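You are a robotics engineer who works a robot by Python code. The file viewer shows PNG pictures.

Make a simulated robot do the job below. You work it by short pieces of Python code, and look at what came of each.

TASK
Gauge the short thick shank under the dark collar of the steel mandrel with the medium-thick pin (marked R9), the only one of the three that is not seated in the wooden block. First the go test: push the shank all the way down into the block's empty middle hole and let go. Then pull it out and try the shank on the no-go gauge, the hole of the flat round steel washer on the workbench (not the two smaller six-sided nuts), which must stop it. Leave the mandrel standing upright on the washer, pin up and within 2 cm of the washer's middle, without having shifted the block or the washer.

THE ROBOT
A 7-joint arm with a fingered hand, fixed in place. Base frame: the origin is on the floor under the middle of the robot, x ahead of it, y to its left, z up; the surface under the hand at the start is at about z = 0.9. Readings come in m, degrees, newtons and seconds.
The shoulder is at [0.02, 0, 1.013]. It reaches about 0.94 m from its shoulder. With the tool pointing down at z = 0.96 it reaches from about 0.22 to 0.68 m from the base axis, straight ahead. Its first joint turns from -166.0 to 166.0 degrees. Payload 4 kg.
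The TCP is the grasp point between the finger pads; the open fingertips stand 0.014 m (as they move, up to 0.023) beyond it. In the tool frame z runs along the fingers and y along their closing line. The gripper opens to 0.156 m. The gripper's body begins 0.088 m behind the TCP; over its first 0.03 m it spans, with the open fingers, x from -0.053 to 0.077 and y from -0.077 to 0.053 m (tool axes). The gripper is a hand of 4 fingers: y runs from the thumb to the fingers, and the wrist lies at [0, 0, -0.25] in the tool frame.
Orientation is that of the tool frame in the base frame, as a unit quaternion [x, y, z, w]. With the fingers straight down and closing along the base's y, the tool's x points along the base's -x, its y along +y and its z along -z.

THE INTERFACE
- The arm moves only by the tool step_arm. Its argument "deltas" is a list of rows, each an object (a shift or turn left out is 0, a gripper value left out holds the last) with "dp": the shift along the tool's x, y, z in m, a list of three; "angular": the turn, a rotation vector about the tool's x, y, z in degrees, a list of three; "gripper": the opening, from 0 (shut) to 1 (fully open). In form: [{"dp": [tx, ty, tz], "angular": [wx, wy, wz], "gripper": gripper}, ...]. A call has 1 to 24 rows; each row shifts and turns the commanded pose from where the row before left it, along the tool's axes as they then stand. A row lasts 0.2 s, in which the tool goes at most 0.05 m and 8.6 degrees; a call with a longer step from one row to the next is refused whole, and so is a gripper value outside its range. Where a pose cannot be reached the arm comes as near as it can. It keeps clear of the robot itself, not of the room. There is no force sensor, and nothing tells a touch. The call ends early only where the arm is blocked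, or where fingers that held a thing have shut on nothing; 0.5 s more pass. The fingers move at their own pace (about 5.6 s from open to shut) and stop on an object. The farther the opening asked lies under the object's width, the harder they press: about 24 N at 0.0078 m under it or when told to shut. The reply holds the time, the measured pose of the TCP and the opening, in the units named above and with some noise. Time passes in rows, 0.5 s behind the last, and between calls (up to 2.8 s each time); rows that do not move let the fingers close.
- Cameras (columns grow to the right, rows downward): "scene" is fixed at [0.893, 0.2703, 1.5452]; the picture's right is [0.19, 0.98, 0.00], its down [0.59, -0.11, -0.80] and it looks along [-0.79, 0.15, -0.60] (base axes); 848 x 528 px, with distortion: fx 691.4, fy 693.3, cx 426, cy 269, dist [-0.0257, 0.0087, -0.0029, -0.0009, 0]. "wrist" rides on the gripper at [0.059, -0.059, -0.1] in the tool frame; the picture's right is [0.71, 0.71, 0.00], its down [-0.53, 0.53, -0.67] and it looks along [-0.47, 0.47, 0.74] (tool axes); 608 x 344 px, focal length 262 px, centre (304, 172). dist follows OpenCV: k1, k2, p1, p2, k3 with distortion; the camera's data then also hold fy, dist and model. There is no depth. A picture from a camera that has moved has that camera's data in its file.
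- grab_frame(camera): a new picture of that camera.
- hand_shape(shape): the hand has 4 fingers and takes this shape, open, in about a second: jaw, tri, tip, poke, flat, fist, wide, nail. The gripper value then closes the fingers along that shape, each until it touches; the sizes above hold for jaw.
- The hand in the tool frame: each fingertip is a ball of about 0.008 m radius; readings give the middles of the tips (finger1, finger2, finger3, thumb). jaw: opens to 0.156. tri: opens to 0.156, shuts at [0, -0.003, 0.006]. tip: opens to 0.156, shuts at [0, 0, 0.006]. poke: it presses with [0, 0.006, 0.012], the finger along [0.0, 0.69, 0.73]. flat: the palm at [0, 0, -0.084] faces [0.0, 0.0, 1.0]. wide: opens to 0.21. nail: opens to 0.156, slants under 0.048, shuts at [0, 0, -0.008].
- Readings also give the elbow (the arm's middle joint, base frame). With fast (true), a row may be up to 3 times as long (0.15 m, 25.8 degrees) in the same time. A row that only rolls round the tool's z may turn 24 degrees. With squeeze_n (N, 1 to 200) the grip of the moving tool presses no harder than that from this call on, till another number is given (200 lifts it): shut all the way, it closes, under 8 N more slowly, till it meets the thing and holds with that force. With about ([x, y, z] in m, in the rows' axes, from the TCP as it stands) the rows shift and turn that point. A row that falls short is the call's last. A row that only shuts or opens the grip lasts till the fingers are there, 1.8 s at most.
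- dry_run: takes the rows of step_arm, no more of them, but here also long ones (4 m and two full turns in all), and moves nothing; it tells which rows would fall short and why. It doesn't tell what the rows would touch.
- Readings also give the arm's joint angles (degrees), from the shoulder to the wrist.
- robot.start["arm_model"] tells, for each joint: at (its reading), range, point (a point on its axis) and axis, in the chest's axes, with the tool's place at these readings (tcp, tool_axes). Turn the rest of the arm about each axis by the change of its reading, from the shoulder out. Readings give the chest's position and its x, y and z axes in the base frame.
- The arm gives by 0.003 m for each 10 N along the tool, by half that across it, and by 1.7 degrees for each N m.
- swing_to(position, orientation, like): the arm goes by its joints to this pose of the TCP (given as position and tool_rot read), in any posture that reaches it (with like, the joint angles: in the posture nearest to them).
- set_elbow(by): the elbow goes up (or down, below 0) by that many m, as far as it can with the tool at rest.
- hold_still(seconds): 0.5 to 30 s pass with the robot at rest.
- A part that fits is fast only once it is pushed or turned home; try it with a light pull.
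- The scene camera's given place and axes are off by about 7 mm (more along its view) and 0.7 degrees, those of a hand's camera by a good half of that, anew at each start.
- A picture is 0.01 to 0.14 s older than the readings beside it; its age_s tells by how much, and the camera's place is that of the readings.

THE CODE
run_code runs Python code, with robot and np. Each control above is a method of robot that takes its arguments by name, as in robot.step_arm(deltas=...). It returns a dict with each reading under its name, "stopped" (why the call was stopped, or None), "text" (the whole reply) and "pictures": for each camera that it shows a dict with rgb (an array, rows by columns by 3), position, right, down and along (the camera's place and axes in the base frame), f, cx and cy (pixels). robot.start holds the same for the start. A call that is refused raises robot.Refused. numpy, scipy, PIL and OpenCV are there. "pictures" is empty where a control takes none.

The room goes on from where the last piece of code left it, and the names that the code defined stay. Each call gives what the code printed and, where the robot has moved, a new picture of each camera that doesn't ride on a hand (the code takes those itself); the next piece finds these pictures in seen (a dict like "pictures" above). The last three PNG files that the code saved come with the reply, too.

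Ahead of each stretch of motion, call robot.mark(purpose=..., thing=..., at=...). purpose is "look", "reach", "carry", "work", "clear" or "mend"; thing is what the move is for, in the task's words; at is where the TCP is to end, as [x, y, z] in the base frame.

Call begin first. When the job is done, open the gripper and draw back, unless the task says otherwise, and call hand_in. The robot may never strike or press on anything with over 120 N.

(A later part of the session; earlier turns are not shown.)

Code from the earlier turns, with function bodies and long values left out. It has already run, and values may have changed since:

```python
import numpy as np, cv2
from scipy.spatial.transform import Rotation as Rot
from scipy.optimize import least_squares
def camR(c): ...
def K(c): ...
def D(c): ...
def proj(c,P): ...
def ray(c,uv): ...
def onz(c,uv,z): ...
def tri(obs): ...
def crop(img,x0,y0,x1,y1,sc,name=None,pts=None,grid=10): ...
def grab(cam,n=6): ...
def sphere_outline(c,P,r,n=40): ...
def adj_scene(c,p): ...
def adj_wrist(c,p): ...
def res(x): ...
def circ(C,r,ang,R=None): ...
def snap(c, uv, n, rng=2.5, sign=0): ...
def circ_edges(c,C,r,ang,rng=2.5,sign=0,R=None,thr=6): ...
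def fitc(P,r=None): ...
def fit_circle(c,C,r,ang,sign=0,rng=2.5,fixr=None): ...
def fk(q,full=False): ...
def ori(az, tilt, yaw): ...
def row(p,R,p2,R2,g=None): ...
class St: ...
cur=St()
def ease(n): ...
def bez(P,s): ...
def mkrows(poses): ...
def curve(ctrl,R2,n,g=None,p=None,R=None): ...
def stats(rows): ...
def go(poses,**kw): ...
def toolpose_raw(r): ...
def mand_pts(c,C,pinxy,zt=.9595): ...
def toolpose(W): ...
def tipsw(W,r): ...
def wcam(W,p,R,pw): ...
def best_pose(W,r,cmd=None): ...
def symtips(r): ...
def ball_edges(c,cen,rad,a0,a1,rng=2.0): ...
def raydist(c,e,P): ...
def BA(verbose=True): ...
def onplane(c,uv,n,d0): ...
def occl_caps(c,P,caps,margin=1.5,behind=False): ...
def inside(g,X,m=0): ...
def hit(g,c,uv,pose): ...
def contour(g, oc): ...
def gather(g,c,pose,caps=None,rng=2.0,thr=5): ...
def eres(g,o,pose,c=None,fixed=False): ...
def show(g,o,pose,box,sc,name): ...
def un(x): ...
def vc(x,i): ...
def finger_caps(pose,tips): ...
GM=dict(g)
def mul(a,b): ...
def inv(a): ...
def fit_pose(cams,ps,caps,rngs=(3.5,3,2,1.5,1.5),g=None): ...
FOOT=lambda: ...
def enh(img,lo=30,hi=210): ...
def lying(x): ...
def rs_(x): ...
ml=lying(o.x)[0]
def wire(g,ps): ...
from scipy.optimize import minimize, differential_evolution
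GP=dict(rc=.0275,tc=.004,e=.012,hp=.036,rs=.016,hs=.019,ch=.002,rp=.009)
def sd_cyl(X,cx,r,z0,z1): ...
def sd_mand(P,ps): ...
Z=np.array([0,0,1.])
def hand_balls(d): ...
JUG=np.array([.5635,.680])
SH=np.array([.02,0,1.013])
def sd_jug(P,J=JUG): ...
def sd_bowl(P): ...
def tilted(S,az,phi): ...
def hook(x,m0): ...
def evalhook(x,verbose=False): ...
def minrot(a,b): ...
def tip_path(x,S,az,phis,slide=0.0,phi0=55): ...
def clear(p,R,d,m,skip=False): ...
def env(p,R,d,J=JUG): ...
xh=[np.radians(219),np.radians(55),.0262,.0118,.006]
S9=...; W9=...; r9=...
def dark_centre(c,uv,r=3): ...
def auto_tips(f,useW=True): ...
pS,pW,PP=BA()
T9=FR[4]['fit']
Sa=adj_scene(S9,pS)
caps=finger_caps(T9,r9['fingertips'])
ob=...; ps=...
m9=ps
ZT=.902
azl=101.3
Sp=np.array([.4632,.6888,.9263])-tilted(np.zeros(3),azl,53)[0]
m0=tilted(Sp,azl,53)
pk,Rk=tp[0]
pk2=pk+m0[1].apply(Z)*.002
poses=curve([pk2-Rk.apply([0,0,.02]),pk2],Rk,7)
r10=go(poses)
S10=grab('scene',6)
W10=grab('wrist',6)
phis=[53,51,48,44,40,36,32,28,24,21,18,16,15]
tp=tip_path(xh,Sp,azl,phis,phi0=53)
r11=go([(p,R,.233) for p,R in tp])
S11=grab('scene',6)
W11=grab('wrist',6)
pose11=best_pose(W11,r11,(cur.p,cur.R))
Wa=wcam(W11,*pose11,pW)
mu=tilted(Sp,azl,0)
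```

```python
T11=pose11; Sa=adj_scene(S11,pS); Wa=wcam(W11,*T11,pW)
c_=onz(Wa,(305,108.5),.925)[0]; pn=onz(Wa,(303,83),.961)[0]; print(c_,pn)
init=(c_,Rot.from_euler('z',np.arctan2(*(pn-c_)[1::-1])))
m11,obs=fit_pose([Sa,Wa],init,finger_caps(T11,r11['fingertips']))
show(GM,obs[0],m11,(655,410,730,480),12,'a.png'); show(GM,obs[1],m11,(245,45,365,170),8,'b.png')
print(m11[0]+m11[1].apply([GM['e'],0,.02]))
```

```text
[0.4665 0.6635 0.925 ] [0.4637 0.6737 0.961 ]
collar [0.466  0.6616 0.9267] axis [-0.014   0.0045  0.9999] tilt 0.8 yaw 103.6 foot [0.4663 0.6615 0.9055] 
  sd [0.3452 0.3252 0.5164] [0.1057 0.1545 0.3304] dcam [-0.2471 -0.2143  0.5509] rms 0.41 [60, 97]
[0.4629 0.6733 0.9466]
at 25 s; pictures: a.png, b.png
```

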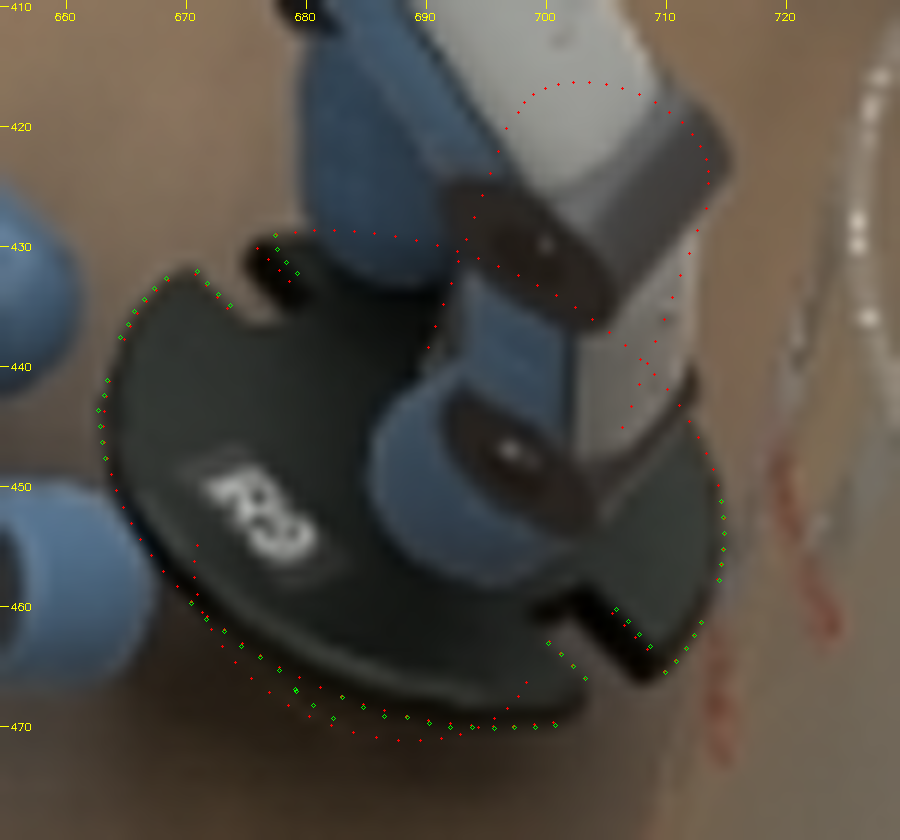

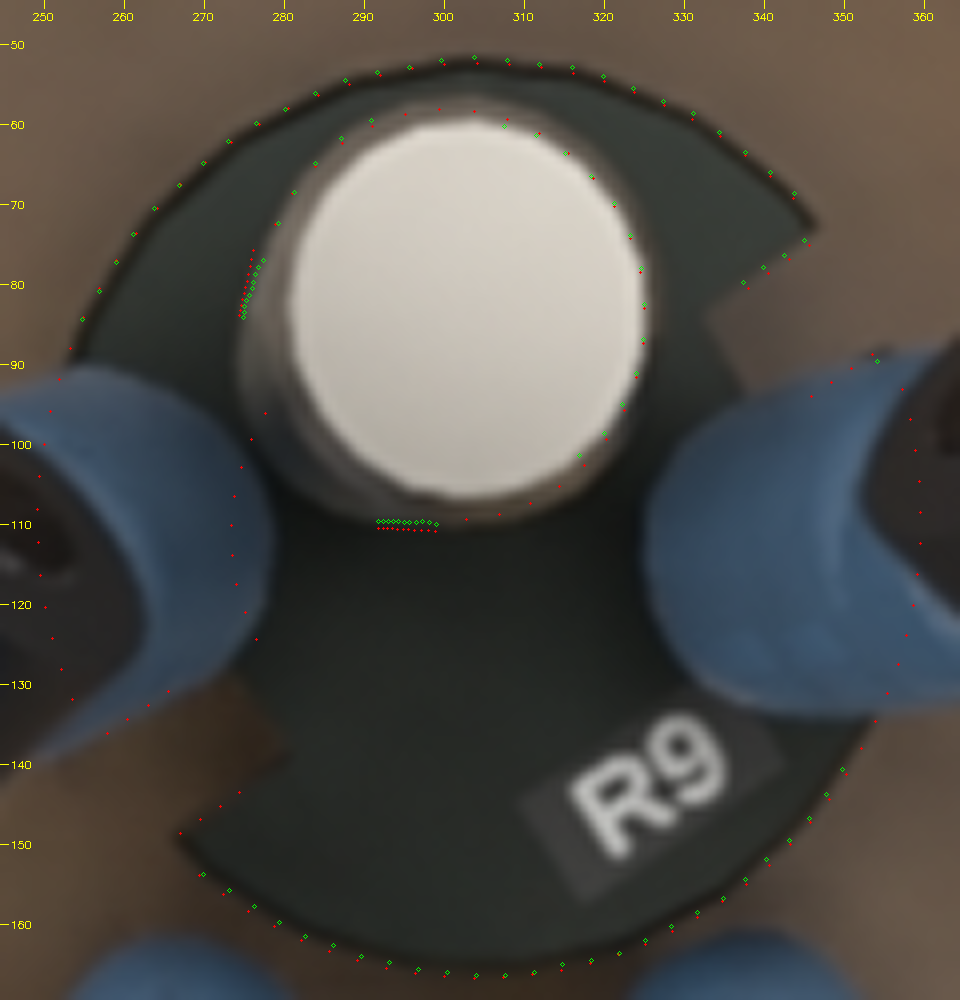

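```python
mu=(np.array([.466,.6616,.926]),Rot.from_euler('z',103.6,degrees=True)); pin2=mu[0]+mu[1].apply([.012,0,.0195])
# jug rim from wrist pictures as a check
crop(W11['rgb'],304,0,608,344,3,'a.png',pts=np.vstack([proj(Wa,circ([*JUG,ZT],.048,np.arange(0,360,5))),proj(Wa,circ([*JUG,1.048],.0583,np.arange(140,290,3)))]),grid=50)
for az in (57,50,45,40,35,30,25):
    for lean in np.arange(30,50,.5):
        R=ori(az,lean,az+135); p=pin2-R.apply(Z)*.0055
        if np.linalg.norm(p-R.apply(Z)*.25-SH)<.6865: break
    print(az,lean,env(p,R,.0235),'|',env(p,R,.016),clear(p,R,.0235,mu),np.degrees((R*cur.R.inv()).magnitude()).round())
```

```text
57 32.5 table 26.0 jug -3.8 bowl 94.5 reach 0.685 | table 28.9 jug 1.9 bowl 99.6 reach 0.685 (np.float64(2.0), 'f2_0', 'col') 16.0
50 32.5 table 26.0 jug -0.3 bowl 95.0 reach 0.686 | table 28.9 jug 5.0 bowl 99.8 reach 0.686 (np.float64(2.0), 'f2_0', 'col') 22.0
45 33.0 table 25.9 jug 2.9 bowl 95.8 reach 0.686 | table 28.8 jug 8.0 bowl 100.3 reach 0.686 (np.float64(1.9), 'f2_0', 'col') 27.0
40 34.0 table 25.7 jug 6.3 bowl 96.8 reach 0.686 | table 28.6 jug 11.7 bowl 100.9 reach 0.686 (np.float64(1.7), 'f2_0', 'col') 31.0
35 35.5 table 25.3 jug 9.1 bowl 94.3 reach 0.685 | table 28.4 jug 15.1 bowl 97.6 reach 0.685 (np.float64(1.3), 'f2_0', 'col') 36.0
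30 37.0 table 25.0 jug 12.1 bowl 88.3 reach 0.686 | table 28.2 jug 17.6 bowl 92.0 reach 0.686 (np.float64(1.0), 'f2_0', 'col') 41.0
25 39.5 table 24.4 jug 15.9 bowl 82.2 reach 0.685 | table 27.8 jug 20.8 bowl 86.3 reach 0.685 (np.float64(0.4), 'f2_0', 'col') 46.0
at 25 s; pictures: a.png
```

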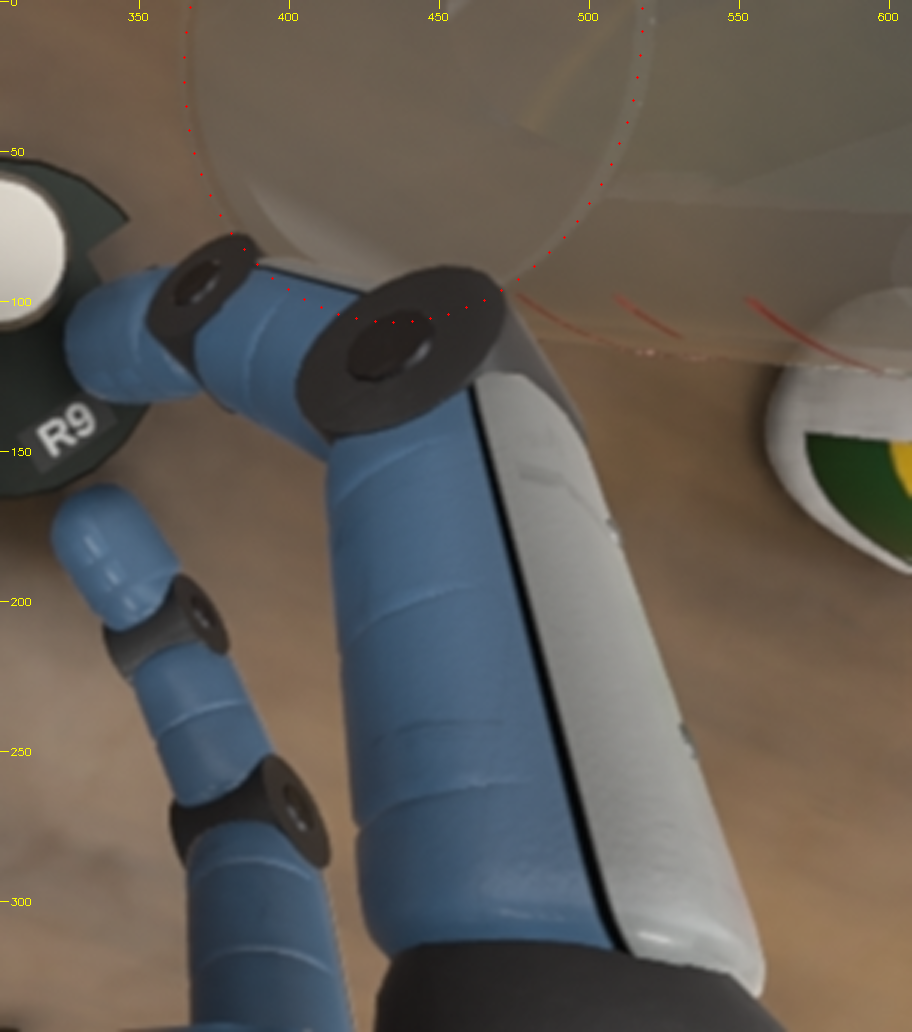

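```python
Rg2=ori(40,34,175); pin2=mu[0]+mu[1].apply([.012,0,.0203]); G2=pin2-Rg2.apply(Z)*.0055
def pathcost(x,verbose=False):
    ps=curve([cur.p+x[:3],G2+x[3:],G2],Rg2,20); w=[]
    for i,(p,R,_) in enumerate(ps):
        d=.026 if i<12 else .0235; B,r=hand_balls(d); P=p+R.apply(B)
        c=(sd_mand(P,mu)-r[:,None]).min(); j=(sd_jug(P)-r).min(); re=.690-np.linalg.norm(p-R.apply(Z)*.25-SH)
        w.append(sum(max(0,m-v)**2 for m,v in((.006,c),(.007,j),(.002,re*1.0)))+9*max(0,-re)**2)
        if verbose and i%2: print(p,clear(p,R,d,mu),env(p,R,d))
    return sum(w)*1e6+np.sum(np.square(x))*1e3
o=minimize(pathcost,[0,0,.03,-.005,0,.02],method='Nelder-Mead',options=dict(maxfev=900,xatol=1e-4,initial_simplex=np.array([0,0,.03,-.005,0,.02])+np.vstack([np.zeros(6),np.eye(6)*.008]))); print(o.x); pathcost(o.x,True); xp=o.x
poses=curve([cur.p+xp[:3],G2+xp[3:],G2],Rg2,10); poses=[(p,R,.233 if i<5 else .2) for i,(p,R,_) in enumerate(poses)]
print(stats(mkrows(poses)),robot.dry_run(deltas=mkrows(poses))['text'])
print('bolts',onz(Sa,[(589,360),(597,335),(622,374),(635,350)],.908))
```

```text
[-0.0451 -0.0372  0.0809 -0.0057 -0.004   0.0875]
[0.4534 0.6407 0.9398] (np.float64(4.9), 'th_0', 'pin') table 13.2 jug 12.0 bowl 106.1 reach 0.666
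[0.446  0.6352 0.9555] (np.float64(11.0), 'f1_0', 'pin') table 29.0 jug 20.7 bowl 112.9 reach 0.660
[0.4389 0.6314 0.9762] (np.float64(23.0), 'f1_0', 'pin') table 49.7 jug 28.5 bowl 122.7 reach 0.656
[0.4364 0.6335 0.995 ] (np.float64(36.6), 'th_0', 'pin') table 68.7 jug 31.1 bowl 131.0 reach 0.659
[0.4397 0.6418 1.0056] (np.float64(42.5), 'th_0', 'pin') table 79.3 jug 25.7 bowl 133.4 reach 0.668
[0.4466 0.6531 1.004 ] (np.float64(34.1), 'f3_0', 'pin') table 78.0 jug 16.4 bowl 128.3 reach 0.679
[0.4536 0.6629 0.9913] (np.float64(17.0), 'f3_0', 'pin') table 66.5 jug 10.5 bowl 118.5 reach 0.686
[0.4583 0.6687 0.9729] (np.float64(6.6), 'f3_0', 'pin') table 48.4 jug 6.9 bowl 106.4 reach 0.688
[0.4603 0.6709 0.9571] (np.float64(3.9), 'f1_0', 'pin') table 32.6 jug 6.2 bowl 99.5 reach 0.687
[0.4608 0.6713 0.9509] (np.float64(2.5), 'f2_0', 'col') table 26.5 jug 6.3 bowl 97.1 reach 0.686
(np.float64(0.02218426373491316), np.float64(4.844247983118745)) every row is in reach
fingertips at the last pose, as now bent (base frame): [[0.486, 0.669, 0.956], [0.463, 0.65, 0.935], [0.439, 0.678, 0.935], [0.463, 0.699, 0.955]]
bolts [[0.2953 0.6149 0.908 ]
 [0.2516 0.6442 0.908 ]
 [0.3276 0.6468 0.908 ]
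 [0.2894 0.6826 0.908 ]]
at 25 s; pictures: scene
```

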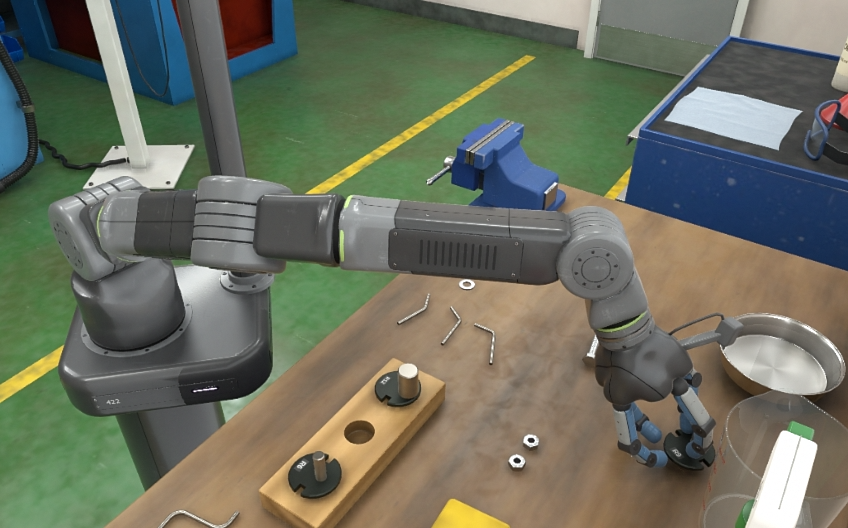

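```python
xp=np.array([-.012,-.004,.04,-.012,-.009,.034]); pathcost(xp,True)
ps=curve([cur.p+xp[:3],G2+xp[3:],G2],Rg2,20)
ok=min(clear(p,R,.026 if i<12 else .0235,mu)[0] for i,(p,R,_) in enumerate(ps) if i>1); print(ok)
if ok>2.2:
    poses=curve([cur.p+xp[:3],G2+xp[3:],G2],Rg2,11); poses=[(p,R,.233 if i<7 else .2) for i,(p,R,_) in enumerate(poses)]
    robot.mark(purpose='mend',thing='steel mandrel (R9): grip its pin again',at=G2.tolist())
    r12=go(poses); S12=grab('scene',6); W12=grab('wrist',6); T12=best_pose(W12,r12,(cur.p,cur.R))
    m12,obs=fit_pose([adj_scene(S12,pS),wcam(W12,*T12,pW)],mu,finger_caps(T12,r12['fingertips']))
    show(GM,obs[0],m12,(655,405,735,480),12,'a.png'); show(GM,obs[1],m12,(235,90,385,220),7,'b.png')
    def inhand(T,m):
        q=mul(inv(T),m); b=q[0]+q[1].apply([GM['e'],0,0]); a=q[1].apply([0,0,1]); s=(.0055-b[2])/a[2]; print('pin in tool',(b+a*s)*1e3,'height on pin %.1f'%(s*1e3),a,'angle %.1f'%np.degrees(np.arccos(-a[2]))); return q
    inhand(T12,m12)
```

```text
[0.4557 0.643  0.9368] (np.float64(2.0), 'th_0', 'pin') table 10.3 jug 9.1 bowl 104.3 reach 0.669
[0.4536 0.6428 0.9446] (np.float64(3.1), 'th_0', 'pin') table 18.1 jug 11.2 bowl 105.6 reach 0.668
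[0.4512 0.6439 0.9548] (np.float64(3.7), 'th_0', 'pin') table 28.3 jug 13.3 bowl 107.3 reach 0.667
[0.4496 0.6471 0.9643] (np.float64(4.0), 'th_0', 'pin') table 37.9 jug 14.2 bowl 108.5 reach 0.669
[0.4497 0.6524 0.9701] (np.float64(6.8), 'th_0', 'pin') table 43.9 jug 13.5 bowl 108.2 reach 0.672
[0.4515 0.6586 0.9707] (np.float64(7.4), 'th_0', 'pin') table 44.6 jug 11.5 bowl 105.9 reach 0.677
[0.4545 0.6643 0.9663] (np.float64(3.3), 'th_0', 'pin') table 41.5 jug 10.7 bowl 103.6 reach 0.681
[0.4576 0.6684 0.9594] (np.float64(1.9), 'f1_0', 'pin') table 34.8 jug 8.6 bowl 100.1 reach 0.684
[0.46   0.6706 0.9533] (np.float64(3.6), 'f1_0', 'pin') table 28.8 jug 6.9 bowl 97.8 reach 0.685
[0.4608 0.6713 0.9509] (np.float64(2.5), 'f2_0', 'col') table 26.5 jug 6.3 bowl 97.1 reach 0.686
1.9
at 25 s; pictures: none, as the robot has not moved
```

```python
def inhand(T,m):
    q=mul(inv(T),m); b=q[0]+q[1].apply([GM['e'],0,0]); a=q[1].apply([0,0,1]); s=(.0055-b[2])/a[2]; print('pin in tool',(b+a*s)*1e3,'height on pin %.1f'%(s*1e3),a,'angle %.1f'%np.degrees(np.arccos(-a[2]))); return q
xp=np.array([-.017,-.008,.04,-.007,-.005,.041])
ps=curve([cur.p+xp[:3],G2+xp[3:],G2],Rg2,20)
cl=[clear(p,R,.026 if i<12 else .0235,mu)[0] for i,(p,R,_) in enumerate(ps) if i>1]; print(cl)
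if min(cl)>2.2:
    poses=curve([cur.p+xp[:3],G2+xp[3:],G2],Rg2,11); poses=[(p,R,.233 if i<7 else .2) for i,(p,R,_) in enumerate(poses)]
    robot.mark(purpose='mend',thing='steel mandrel (R9): grip its pin again',at=G2.tolist())
    r12=go(poses); S12=grab('scene',6); W12=grab('wrist',6); T12=best_pose(W12,r12,(cur.p,cur.R))
    m12,obs=fit_pose([adj_scene(S12,pS),wcam(W12,*T12,pW)],mu,finger_caps(T12,r12['fingertips']))
    show(GM,obs[0],m12,(655,405,735,480),12,'a.png'); show(GM,obs[1],m12,(235,90,385,220),7,'b.png')
    inhand(T12,m12)
```

```text
[np.float64(3.4), np.float64(4.4), np.float64(5.1), np.float64(5.3), np.float64(5.0), np.float64(5.7), np.float64(7.3), np.float64(8.9), np.float64(9.8), np.float64(9.9), np.float64(7.2), np.float64(5.6), np.float64(4.0), np.float64(3.1), np.float64(3.3), np.float64(3.9), np.float64(3.2), np.float64(2.5)]
time: 28.1
position: [0.4607, 0.6703, 0.9503]
tool_rot: [0.955, -0.041, 0.217, -0.196]
width: 0.0308
shape: jaw
fingertips: [[0.0237, -0.0006, 0.0073], [-0.0001, 0.0235, 0.0067], [-0.0231, -0.0003, 0.0055], [0.0004, -0.0224, 0.0066]]
joint angles: [-47.7, 67.3, 50.9, 30.2, 115.6, -63.5, -10.4]
elbow: [0.2068, 0.2455, 1.1189]
joints allow a turn about the tool's z of: [180.0, -160.0]
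chest position: [-0.0002, -0.0009, 1.0128]
chest axes: [[1.0, 0.0, 0.0], [0.0, 1.0, 0.0], [0.0, 0.0, 1.0]]
stopped None err mm [-0.1223 -0.9866 -0.5597] deg [-0.1824 -0.1764  0.006 ]
cam [-1.038   1.4189 -0.2725] [ 0.0288 -0.1482  0.0881]
read [-0.1223 -0.9866 -0.5597] [-0.1824 -0.1764  0.006 ]
fk [-1.5505  0.7402 -0.6807] [-0.0886 -0.0739  0.1234]
code16:45: RuntimeWarning: invalid value encountered in arccos
  v=oc-[.011,0,0]; ap=np.arctan2(v[1],v[0]); da=np.arccos(.009/np.hypot(*v[:2]))
collar [0.4658 0.6621 0.9259] axis [-0.0227 -0.0247  0.9994] tilt 1.9 yaw 103.9 foot [0.4663 0.6627 0.9047] 
  sd [0.3446 0.3299 0.5237] [0.1816 0.2031 0.478 ] dcam [-0.1715  0.3016  0.5261] rms 0.44 [59, 77]
pin in tool [0.2594 0.4047 5.5   ] height on pin 19.6 [ 0.381  -0.3714 -0.8467] angle 32.1
at 28 s; pictures: scene, a.png, b.png
```

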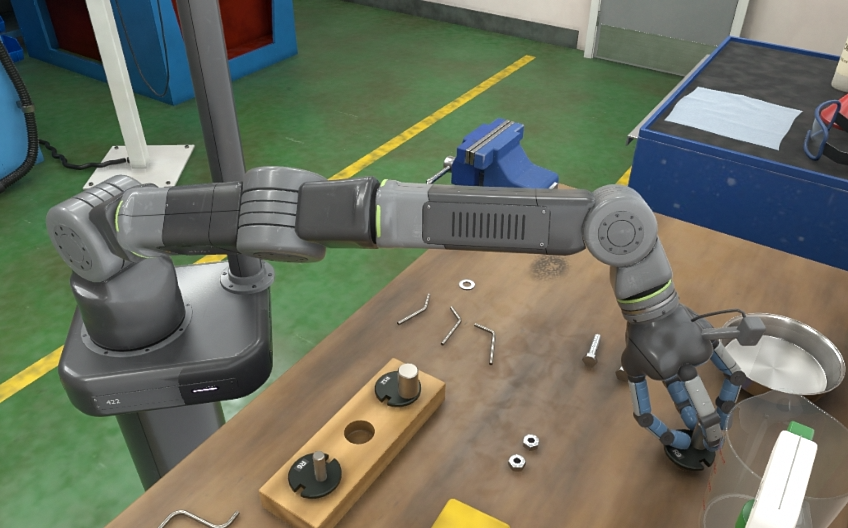

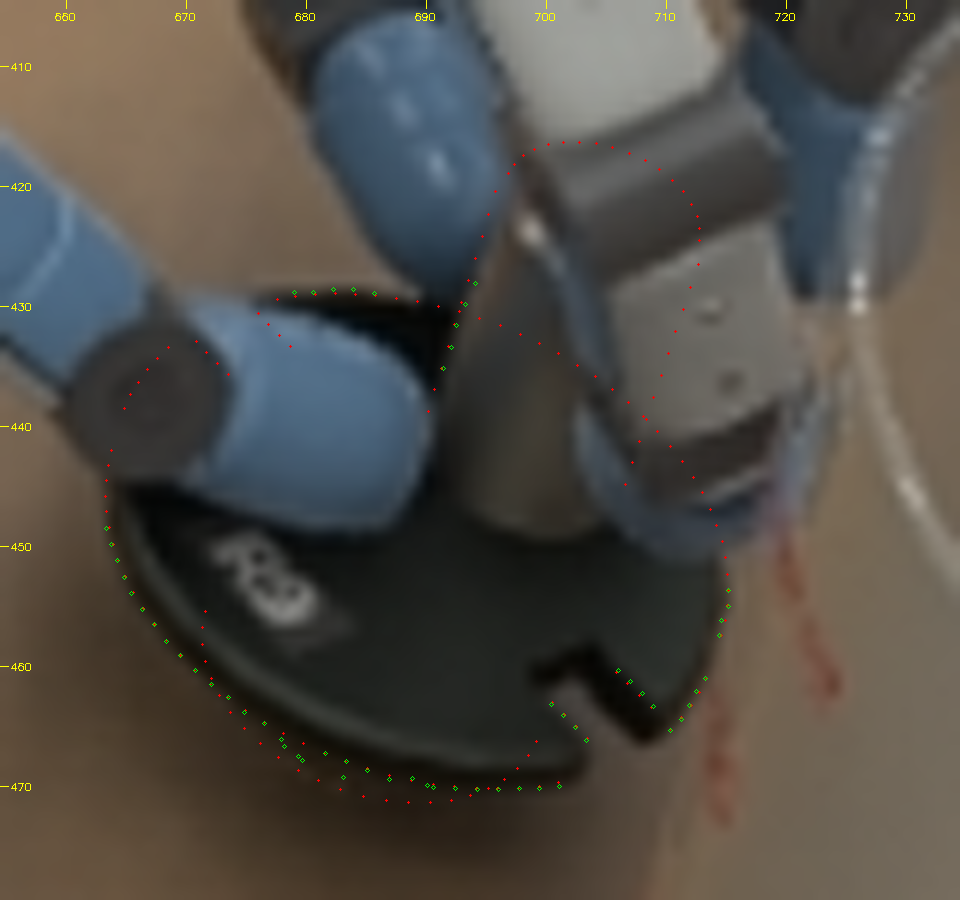

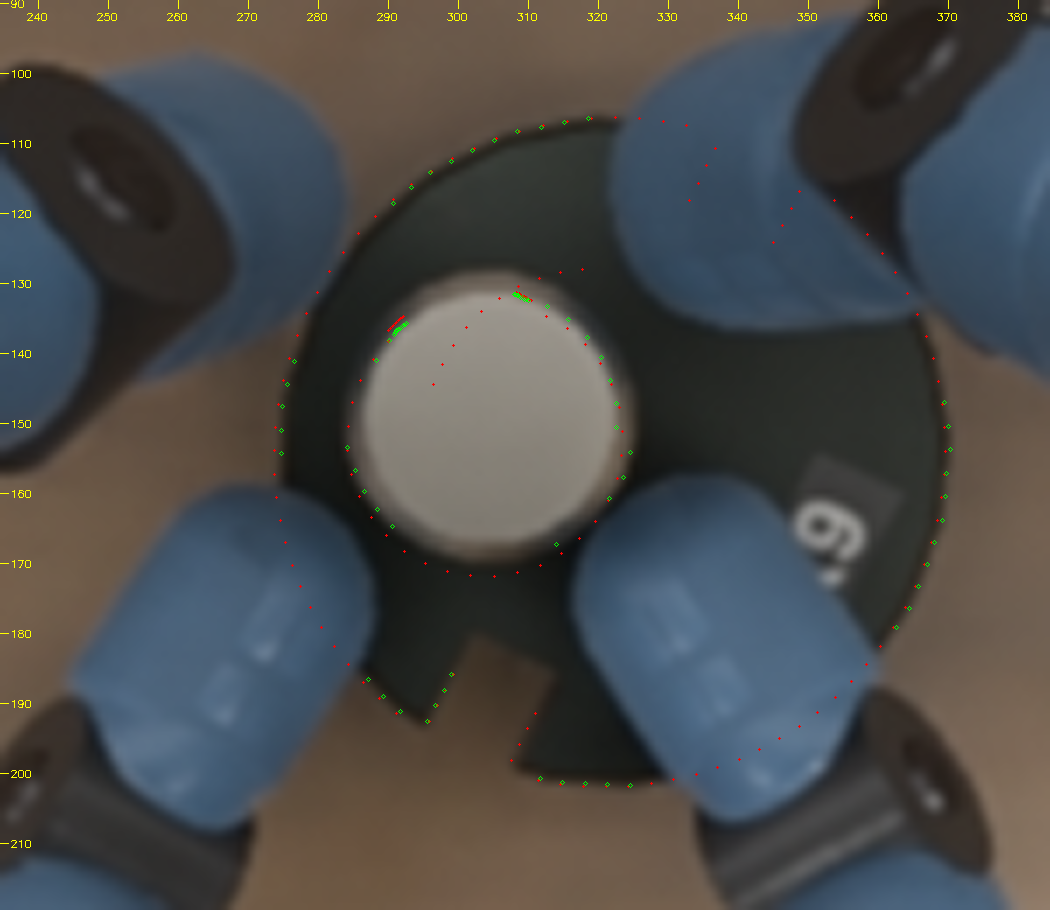

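```python
robot.mark(purpose='mend',thing='steel mandrel (R9): grip its pin again',at=G2.tolist())
r13=go([(G2,Rg2,.098)]); S13=grab('scene',6); W13=grab('wrist',6); T13=T12
def pintop(c,uv,rad):
    # ellipse fit of bright top face of the pin
    a=np.radians(np.arange(0,360,6)); n=np.c_[np.cos(a),np.sin(a)]; cen=np.array(uv,float); P=cen+n*rad
    for rg in (4,3,2):
        e,s=snap(c,P,n,rg,-1); el=cv2.fitEllipse(e[s>5].astype(np.float32)); cen=np.array(el[0]); th=np.radians(el[2]); M=np.array([[np.cos(th),-np.sin(th)],[np.sin(th),np.cos(th)]])
        q=n@M; P=cen+n/np.hypot(q[:,0]/(el[1][0]/2),q[:,1]/(el[1][1]/2))[:,None]
    return cen,np.array(el[1])
print(pintop(W12,(305,149),18),pintop(W13,(305,150),18))
crop(W13['rgb'],235,90,385,220,7,'b.png');
```

```text
time: 29.3
position: [0.4605, 0.6702, 0.9502]
tool_rot: [0.955, -0.04, 0.216, -0.197]
width: 0.0209
shape: jaw
fingertips: [[0.015, 0.0005, 0.0056], [0.0005, 0.016, 0.0051], [-0.0153, -0.0004, 0.0039], [0.0011, -0.0151, 0.0047]]
joint angles: [-47.7, 67.3, 50.9, 30.1, 115.7, -63.6, -10.5]
elbow: [0.2068, 0.2455, 1.1189]
joints allow a turn about the tool's z of: [180.0, -160.0]
chest position: [-0.0002, -0.0009, 1.0128]
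chest axes: [[1.0, 0.0, 0.0], [0.0, 1.0, 0.0], [0.0, 0.0, 1.0]]
stopped None err mm [-0.3223 -1.0866 -0.6597] deg [-0.0929 -0.0943  0.1629]
(array([304.3165, 150.1131]), array([36.5446, 38.8878])) (array([303.7076, 153.3178]), array([37.1463, 41.4375]))
at 29 s; pictures: scene, b.png
```

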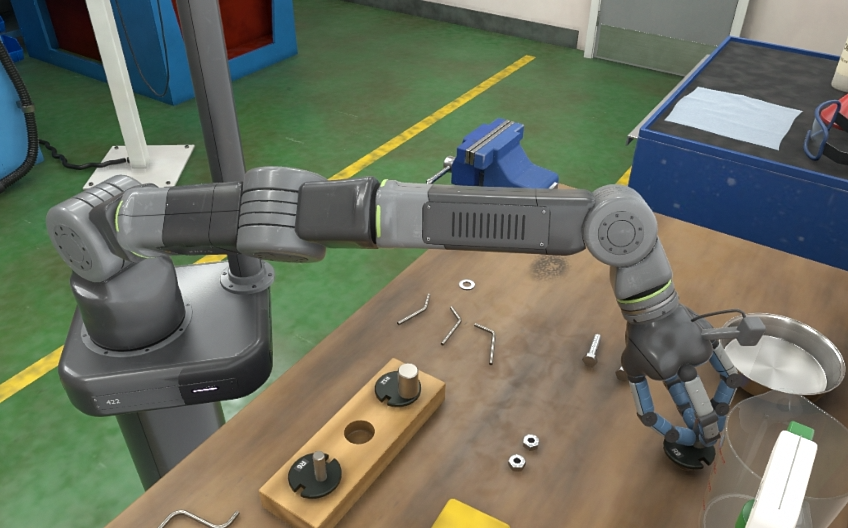

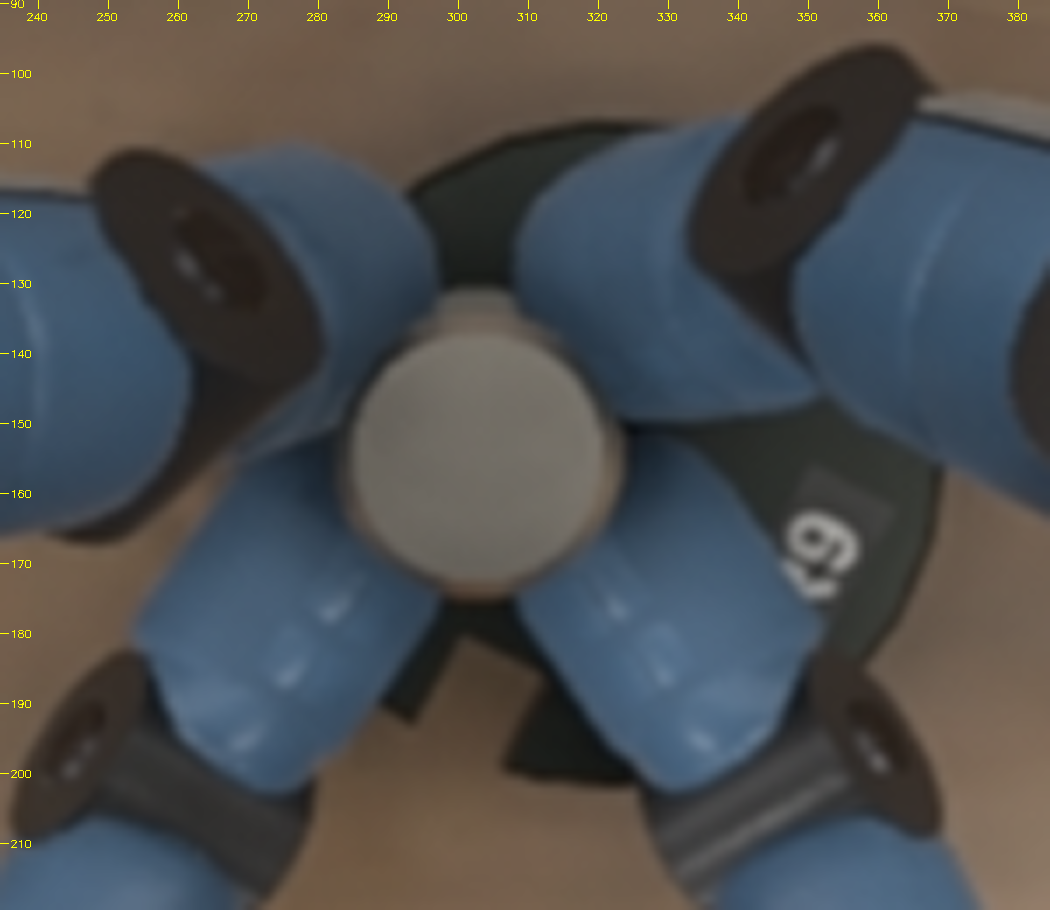

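```python
pin3=np.array([.342,.547,pin2[2]+.010]); Rc=ori(40,27,175); Pc=pin3-Rc.apply(Z)*.0055
poses=[(G2+[-.0005,-.0005,.003],Rg2)]
poses+=curve([G2+[-.003,-.003,.016],Pc+[.03,.03,.002],Pc],Rc,11,p=poses[0][0])
for p,R,*_ in poses[:5]: print(p-G2,env(p,R,.016))
print(stats(mkrows(poses)),robot.dry_run(deltas=mkrows(poses))['text'])
robot.mark(purpose='mend',thing='steel mandrel (R9): bring it within upright reach',at=Pc.tolist())
r14=go(poses); S14=grab('scene',6); W14=grab('wrist',6); T14=best_pose(W14,r14,(cur.p,cur.R))
crop(W14['rgb'],235,90,385,220,7,'b.png'); crop(S14['rgb'],500,310,620,420,8,'a.png');
```

```text
[-0.0005 -0.0005  0.003 ] table 32.4 jug 12.1 bowl 102.5 reach 0.686
[-0.0008 -0.0008  0.0038] table 33.2 jug 12.2 bowl 102.8 reach 0.686
[-0.0026 -0.0027  0.0058] table 35.3 jug 14.2 bowl 104.1 reach 0.686
[-0.0087 -0.0091  0.0083] table 37.9 jug 21.6 bowl 107.0 reach 0.681
[-0.021  -0.022   0.0106] table 40.2 jug 37.5 bowl 112.9 reach 0.667
(np.float64(0.03203192992166241), np.float64(0.9962038679129985)) every row is in reach
fingertips at the last pose, as now bent (base frame): [[0.355, 0.545, 0.961], [0.34, 0.532, 0.951], [0.326, 0.549, 0.952], [0.341, 0.562, 0.961]]
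time: 32.1
position: [0.3397, 0.5477, 0.9609]
tool_rot: [0.971, -0.044, 0.174, -0.158]
width: 0.0193
shape: jaw
fingertips: [[0.015, 0.0005, 0.0056], [0.0004, 0.0142, 0.0042], [-0.0137, 0.001, 0.0037], [0.0003, -0.0132, 0.0051]]
joint angles: [-25.3, 37.3, 55.6, 86.6, 125.2, -55.3, 10.5]
elbow: [0.1981, 0.1178, 1.2591]
joints allow a turn about the tool's z of: [180.0, -190.0]
chest position: [-0.0002, -0.0009, 1.0128]
chest axes: [[1.0, 0.0, 0.0], [0.0, 1.0, 0.0], [0.0, 0.0, 1.0]]
stopped None err mm [-0.3872  2.305  -0.3005] deg [ 0.062  -0.1914 -0.2071]
cam [-0.1621  2.2778 -0.4323] [ 0.0541 -0.2561 -0.2037]
read [-0.3872  2.305  -0.3005] [ 0.062  -0.1914 -0.2071]
fk [ 0.0394  1.0802 -1.6756] [ 0.0623 -0.1969 -0.2835]
at 32 s; pictures: scene, b.png, a.png
```

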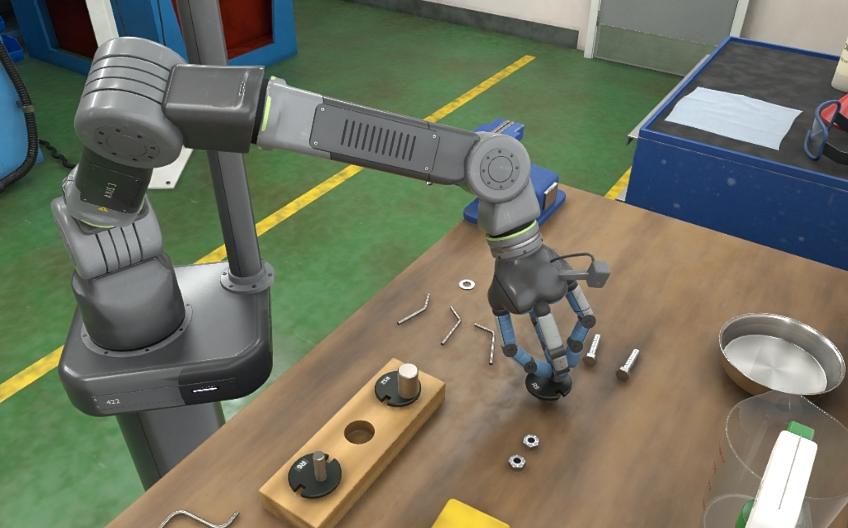

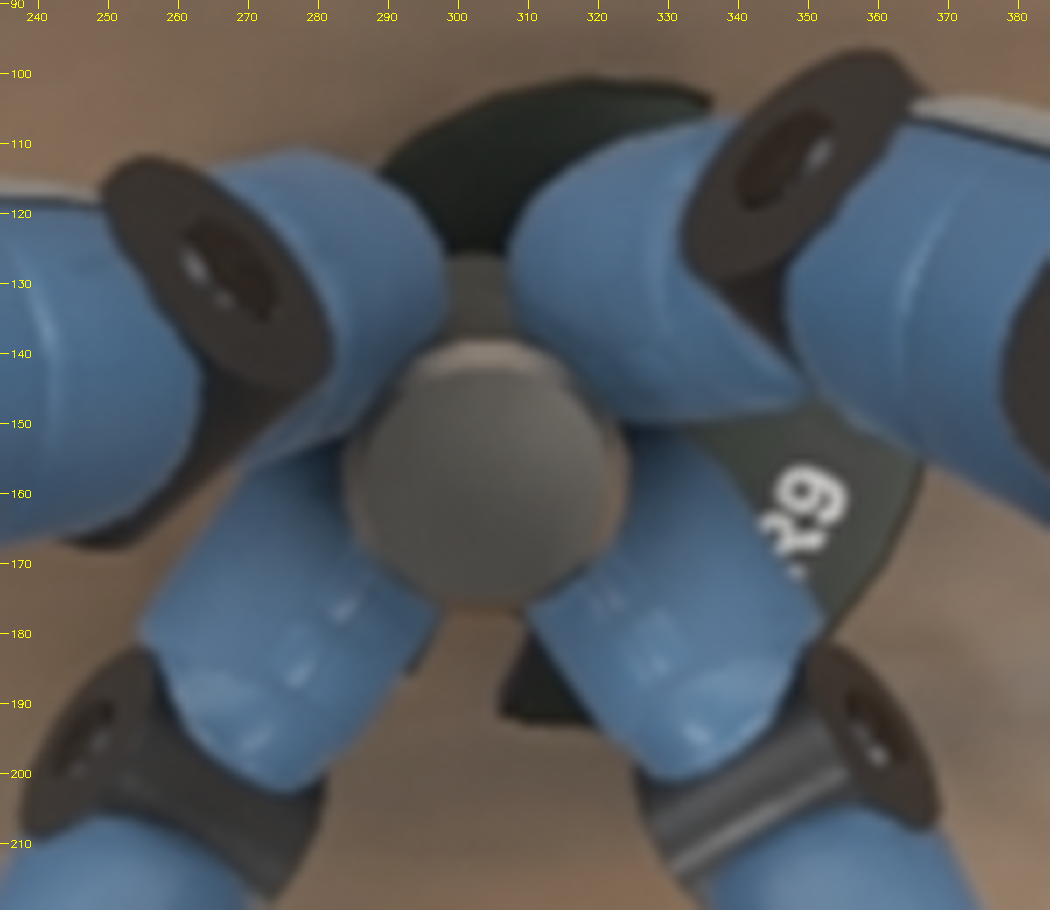

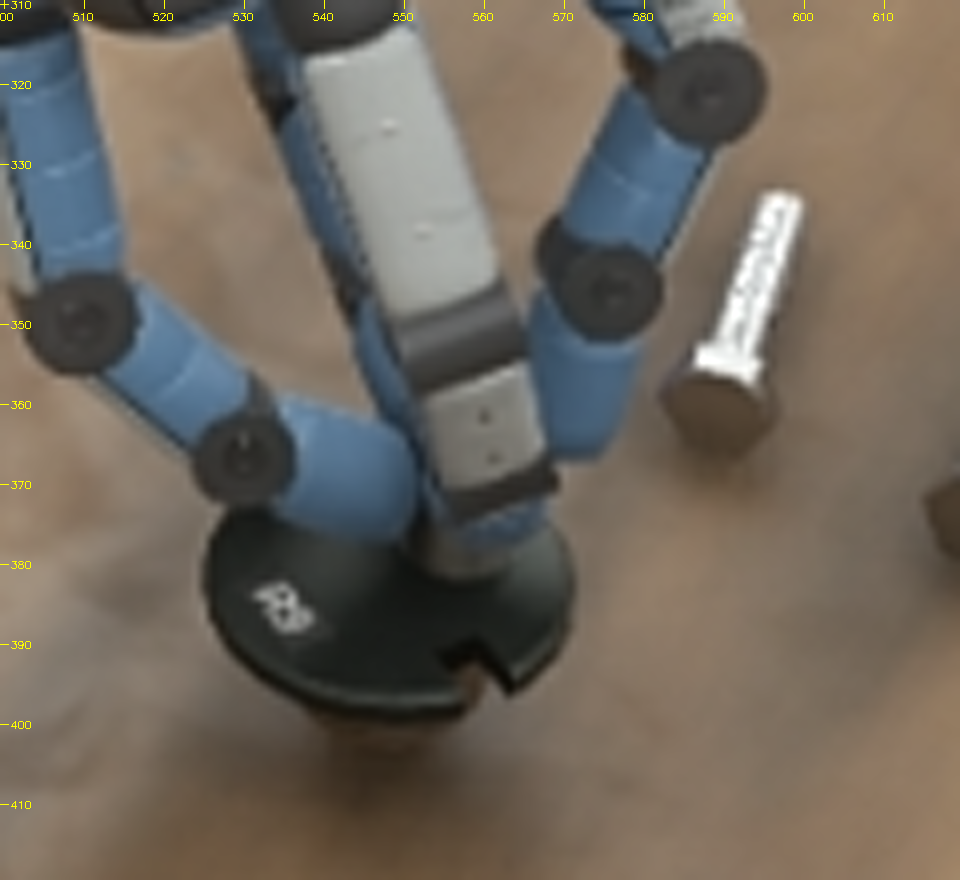

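```python
q12=mul(inv(T12),mu); cpt=np.array([0,0,.0055])
def rot_in_hand(q,deg):
    a=q[1].apply(Z); ax=np.cross(a,-Z); Rr=Rot.from_rotvec(ax/np.linalg.norm(ax)*np.radians(deg)); return cpt+Rr.apply(q[0]-cpt),Rr*q[1]
import warnings; warnings.filterwarnings('ignore')
for dg in (10,14,18):
    m14,obs=fit_pose([adj_scene(S14,pS),wcam(W14,*T14,pW)],mul(T14,rot_in_hand(q12,dg)),finger_caps(T14,r14['fingertips'])); q14=inhand(T14,m14)
    if dg==14: keep=(m14,obs,q14)
m14,obs,q14=keep
show(GM,obs[0],m14,(510,345,590,415),12,'a.png'); show(GM,obs[1],m14,(235,90,385,220),7,'b.png')
```

```text
collar [0.3453 0.5377 0.9349] axis [-0.0315 -0.0697  0.9971] tilt 4.4 yaw 105.2 foot [0.3459 0.5392 0.9137] 
  sd [0.355  0.1986 0.4287] [0.168  0.3419 0.7516] dcam [-0.015  -0.4572  0.0893] rms 0.30 [64, 42]
pin in tool [-0.3169  1.1331  5.5   ] height on pin 19.5 [ 0.3038 -0.2543 -0.9182] angle 23.3
collar [0.3453 0.5377 0.9349] axis [-0.0314 -0.0693  0.9971] tilt 4.4 yaw 105.2 foot [0.3459 0.5392 0.9138] 
  sd [0.3536 0.1957 0.4259] [0.1713 0.3439 0.7586] dcam [ 0.0094 -0.4753  0.0451] rms 0.30 [65, 42]
pin in tool [-0.2915  1.1338  5.5   ] height on pin 19.5 [ 0.3039 -0.2546 -0.9181] angle 23.4
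collar [0.3453 0.5377 0.9349] axis [-0.0316 -0.0695  0.9971] tilt 4.4 yaw 105.2 foot [0.3459 0.5392 0.9137] 
  sd [0.356  0.1988 0.43  ] [0.171  0.3446 0.7727] dcam [-0.0189 -0.4673  0.0946] rms 0.30 [64, 42]
pin in tool [-0.3164  1.1389  5.5   ] height on pin 19.5 [ 0.3037 -0.2544 -0.9182] angle 23.3
at 32 s; pictures: a.png, b.png
```

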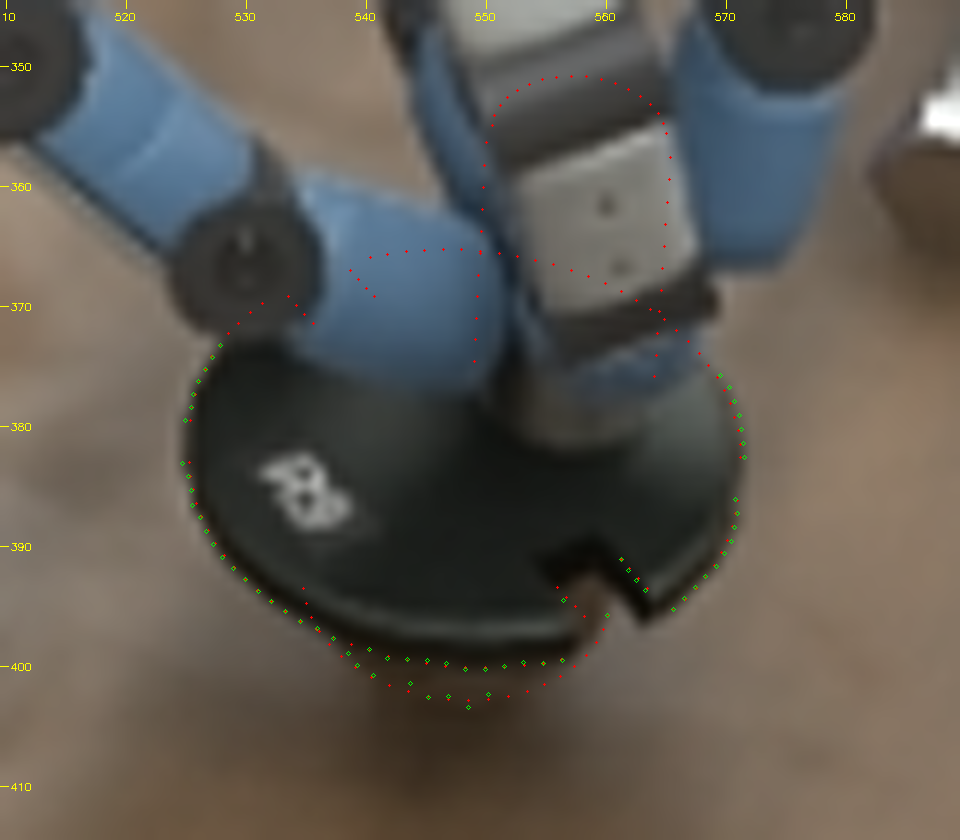

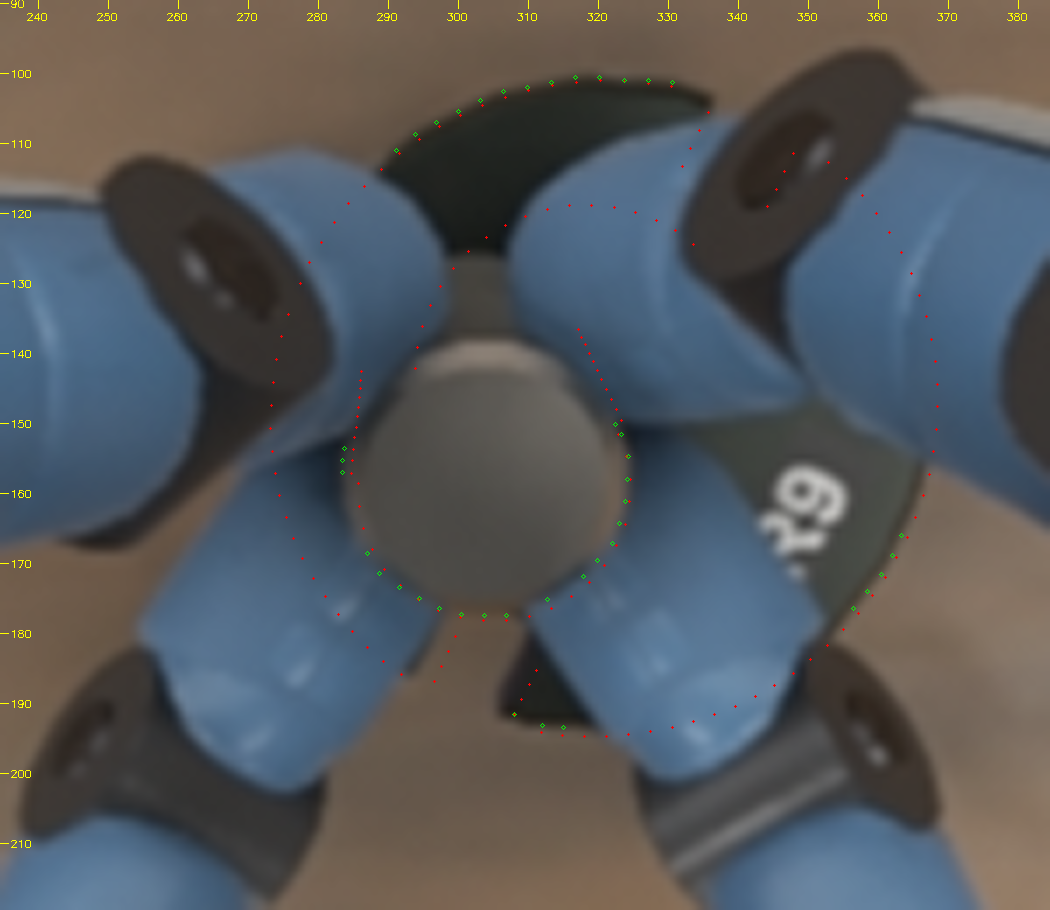

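```python
ax=m14[1].apply(Z); Rfix=minrot(ax,Z); Rfix=Rot.from_rotvec(Rfix.as_rotvec()*1.15)
gc=cur.p+cur.R.apply(cpt); R1=Rfix*cur.R; gc1=gc+[0,0,-.0095]; P1=gc1-R1.apply(cpt)
poses=curve([P1],R1,3)+[(P1,R1,.21)]
Rv=ori(0,0,175); Pv=gc1+[0,0,-.004]-Rv.apply(cpt)
poses+=curve([Pv],Rv,6,p=P1,R=R1)
print(stats(mkrows(poses)),robot.dry_run(deltas=mkrows(poses))['text'])
robot.mark(purpose='mend',thing='steel mandrel (R9): stand it down and grip its pin from straight above',at=Pv.tolist())
r15=go(poses); S15=grab('scene',6); W15=grab('wrist',6); T15=best_pose(W15,r15,(cur.p,cur.R))
init=(np.array([.3447,.5365,.926]),Rot.from_euler('z',105,degrees=True))
m15,obs=fit_pose([adj_scene(S15,pS),wcam(W15,*T15,pW)],init,finger_caps(T15,r15['fingertips'])); q15=inhand(T15,m15)
show(GM,obs[0],m15,(505,345,590,420),12,'a.png'); show(GM,obs[1],m15,(235,60,385,200),7,'b.png')
```

```text
(np.float64(0.004666082766358509), np.float64(5.644909007422832)) every row is in reach
fingertips at the last pose, as now bent (base frame): [[0.356, 0.546, 0.943], [0.34, 0.533, 0.943], [0.327, 0.548, 0.944], [0.342, 0.562, 0.943]]
time: 35.4
position: [0.3404, 0.5472, 0.947]
tool_rot: [0.999, -0.043, -0.002, 0.001]
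width: 0.0332
shape: jaw
fingertips: [[0.0239, -0.0001, 0.0056], [-0.0002, 0.0237, 0.0057], [-0.0244, 0.0, 0.0063], [0.0004, -0.0239, 0.0063]]
joint angles: [-38.1, 57.6, 55.5, 48.0, 136.1, -90.2, -9.3]
elbow: [0.2281, 0.201, 1.1697]
joints allow a turn about the tool's z of: [190.0, -170.0]
chest position: [-0.0002, -0.0009, 1.0128]
chest axes: [[1.0, 0.0, 0.0], [0.0, 1.0, 0.0], [0.0, 0.0, 1.0]]
stopped None err mm [-1.6  0.2 -1.3] deg [-0.1045  0.234   0.0707]
cam [-0.6372  0.9387 -1.2721] [-0.0049  0.021   0.0094]
read [-1.6  0.2 -1.3] [-0.1045  0.234   0.0707]
fk [-2.5132  0.8656 -1.1652] [0.0325 0.1878 0.1707]
collar [0.3435 0.5357 0.926 ] axis [0.0121 0.0032 0.9999] tilt 0.7 yaw 104.7 foot [0.3432 0.5356 0.9048] 
  sd [0.4385 0.2206 0.4896] [0.1529 0.3173 0.8005] dcam [-0.3511 -0.1451  0.3945] rms 0.37 [65, 71]
pin in tool [0.2827 0.3835 5.5   ] height on pin 15.6 [ 0.0092 -0.0035 -1.    ] angle 0.6
at 35 s; pictures: scene, a.png, b.png
```

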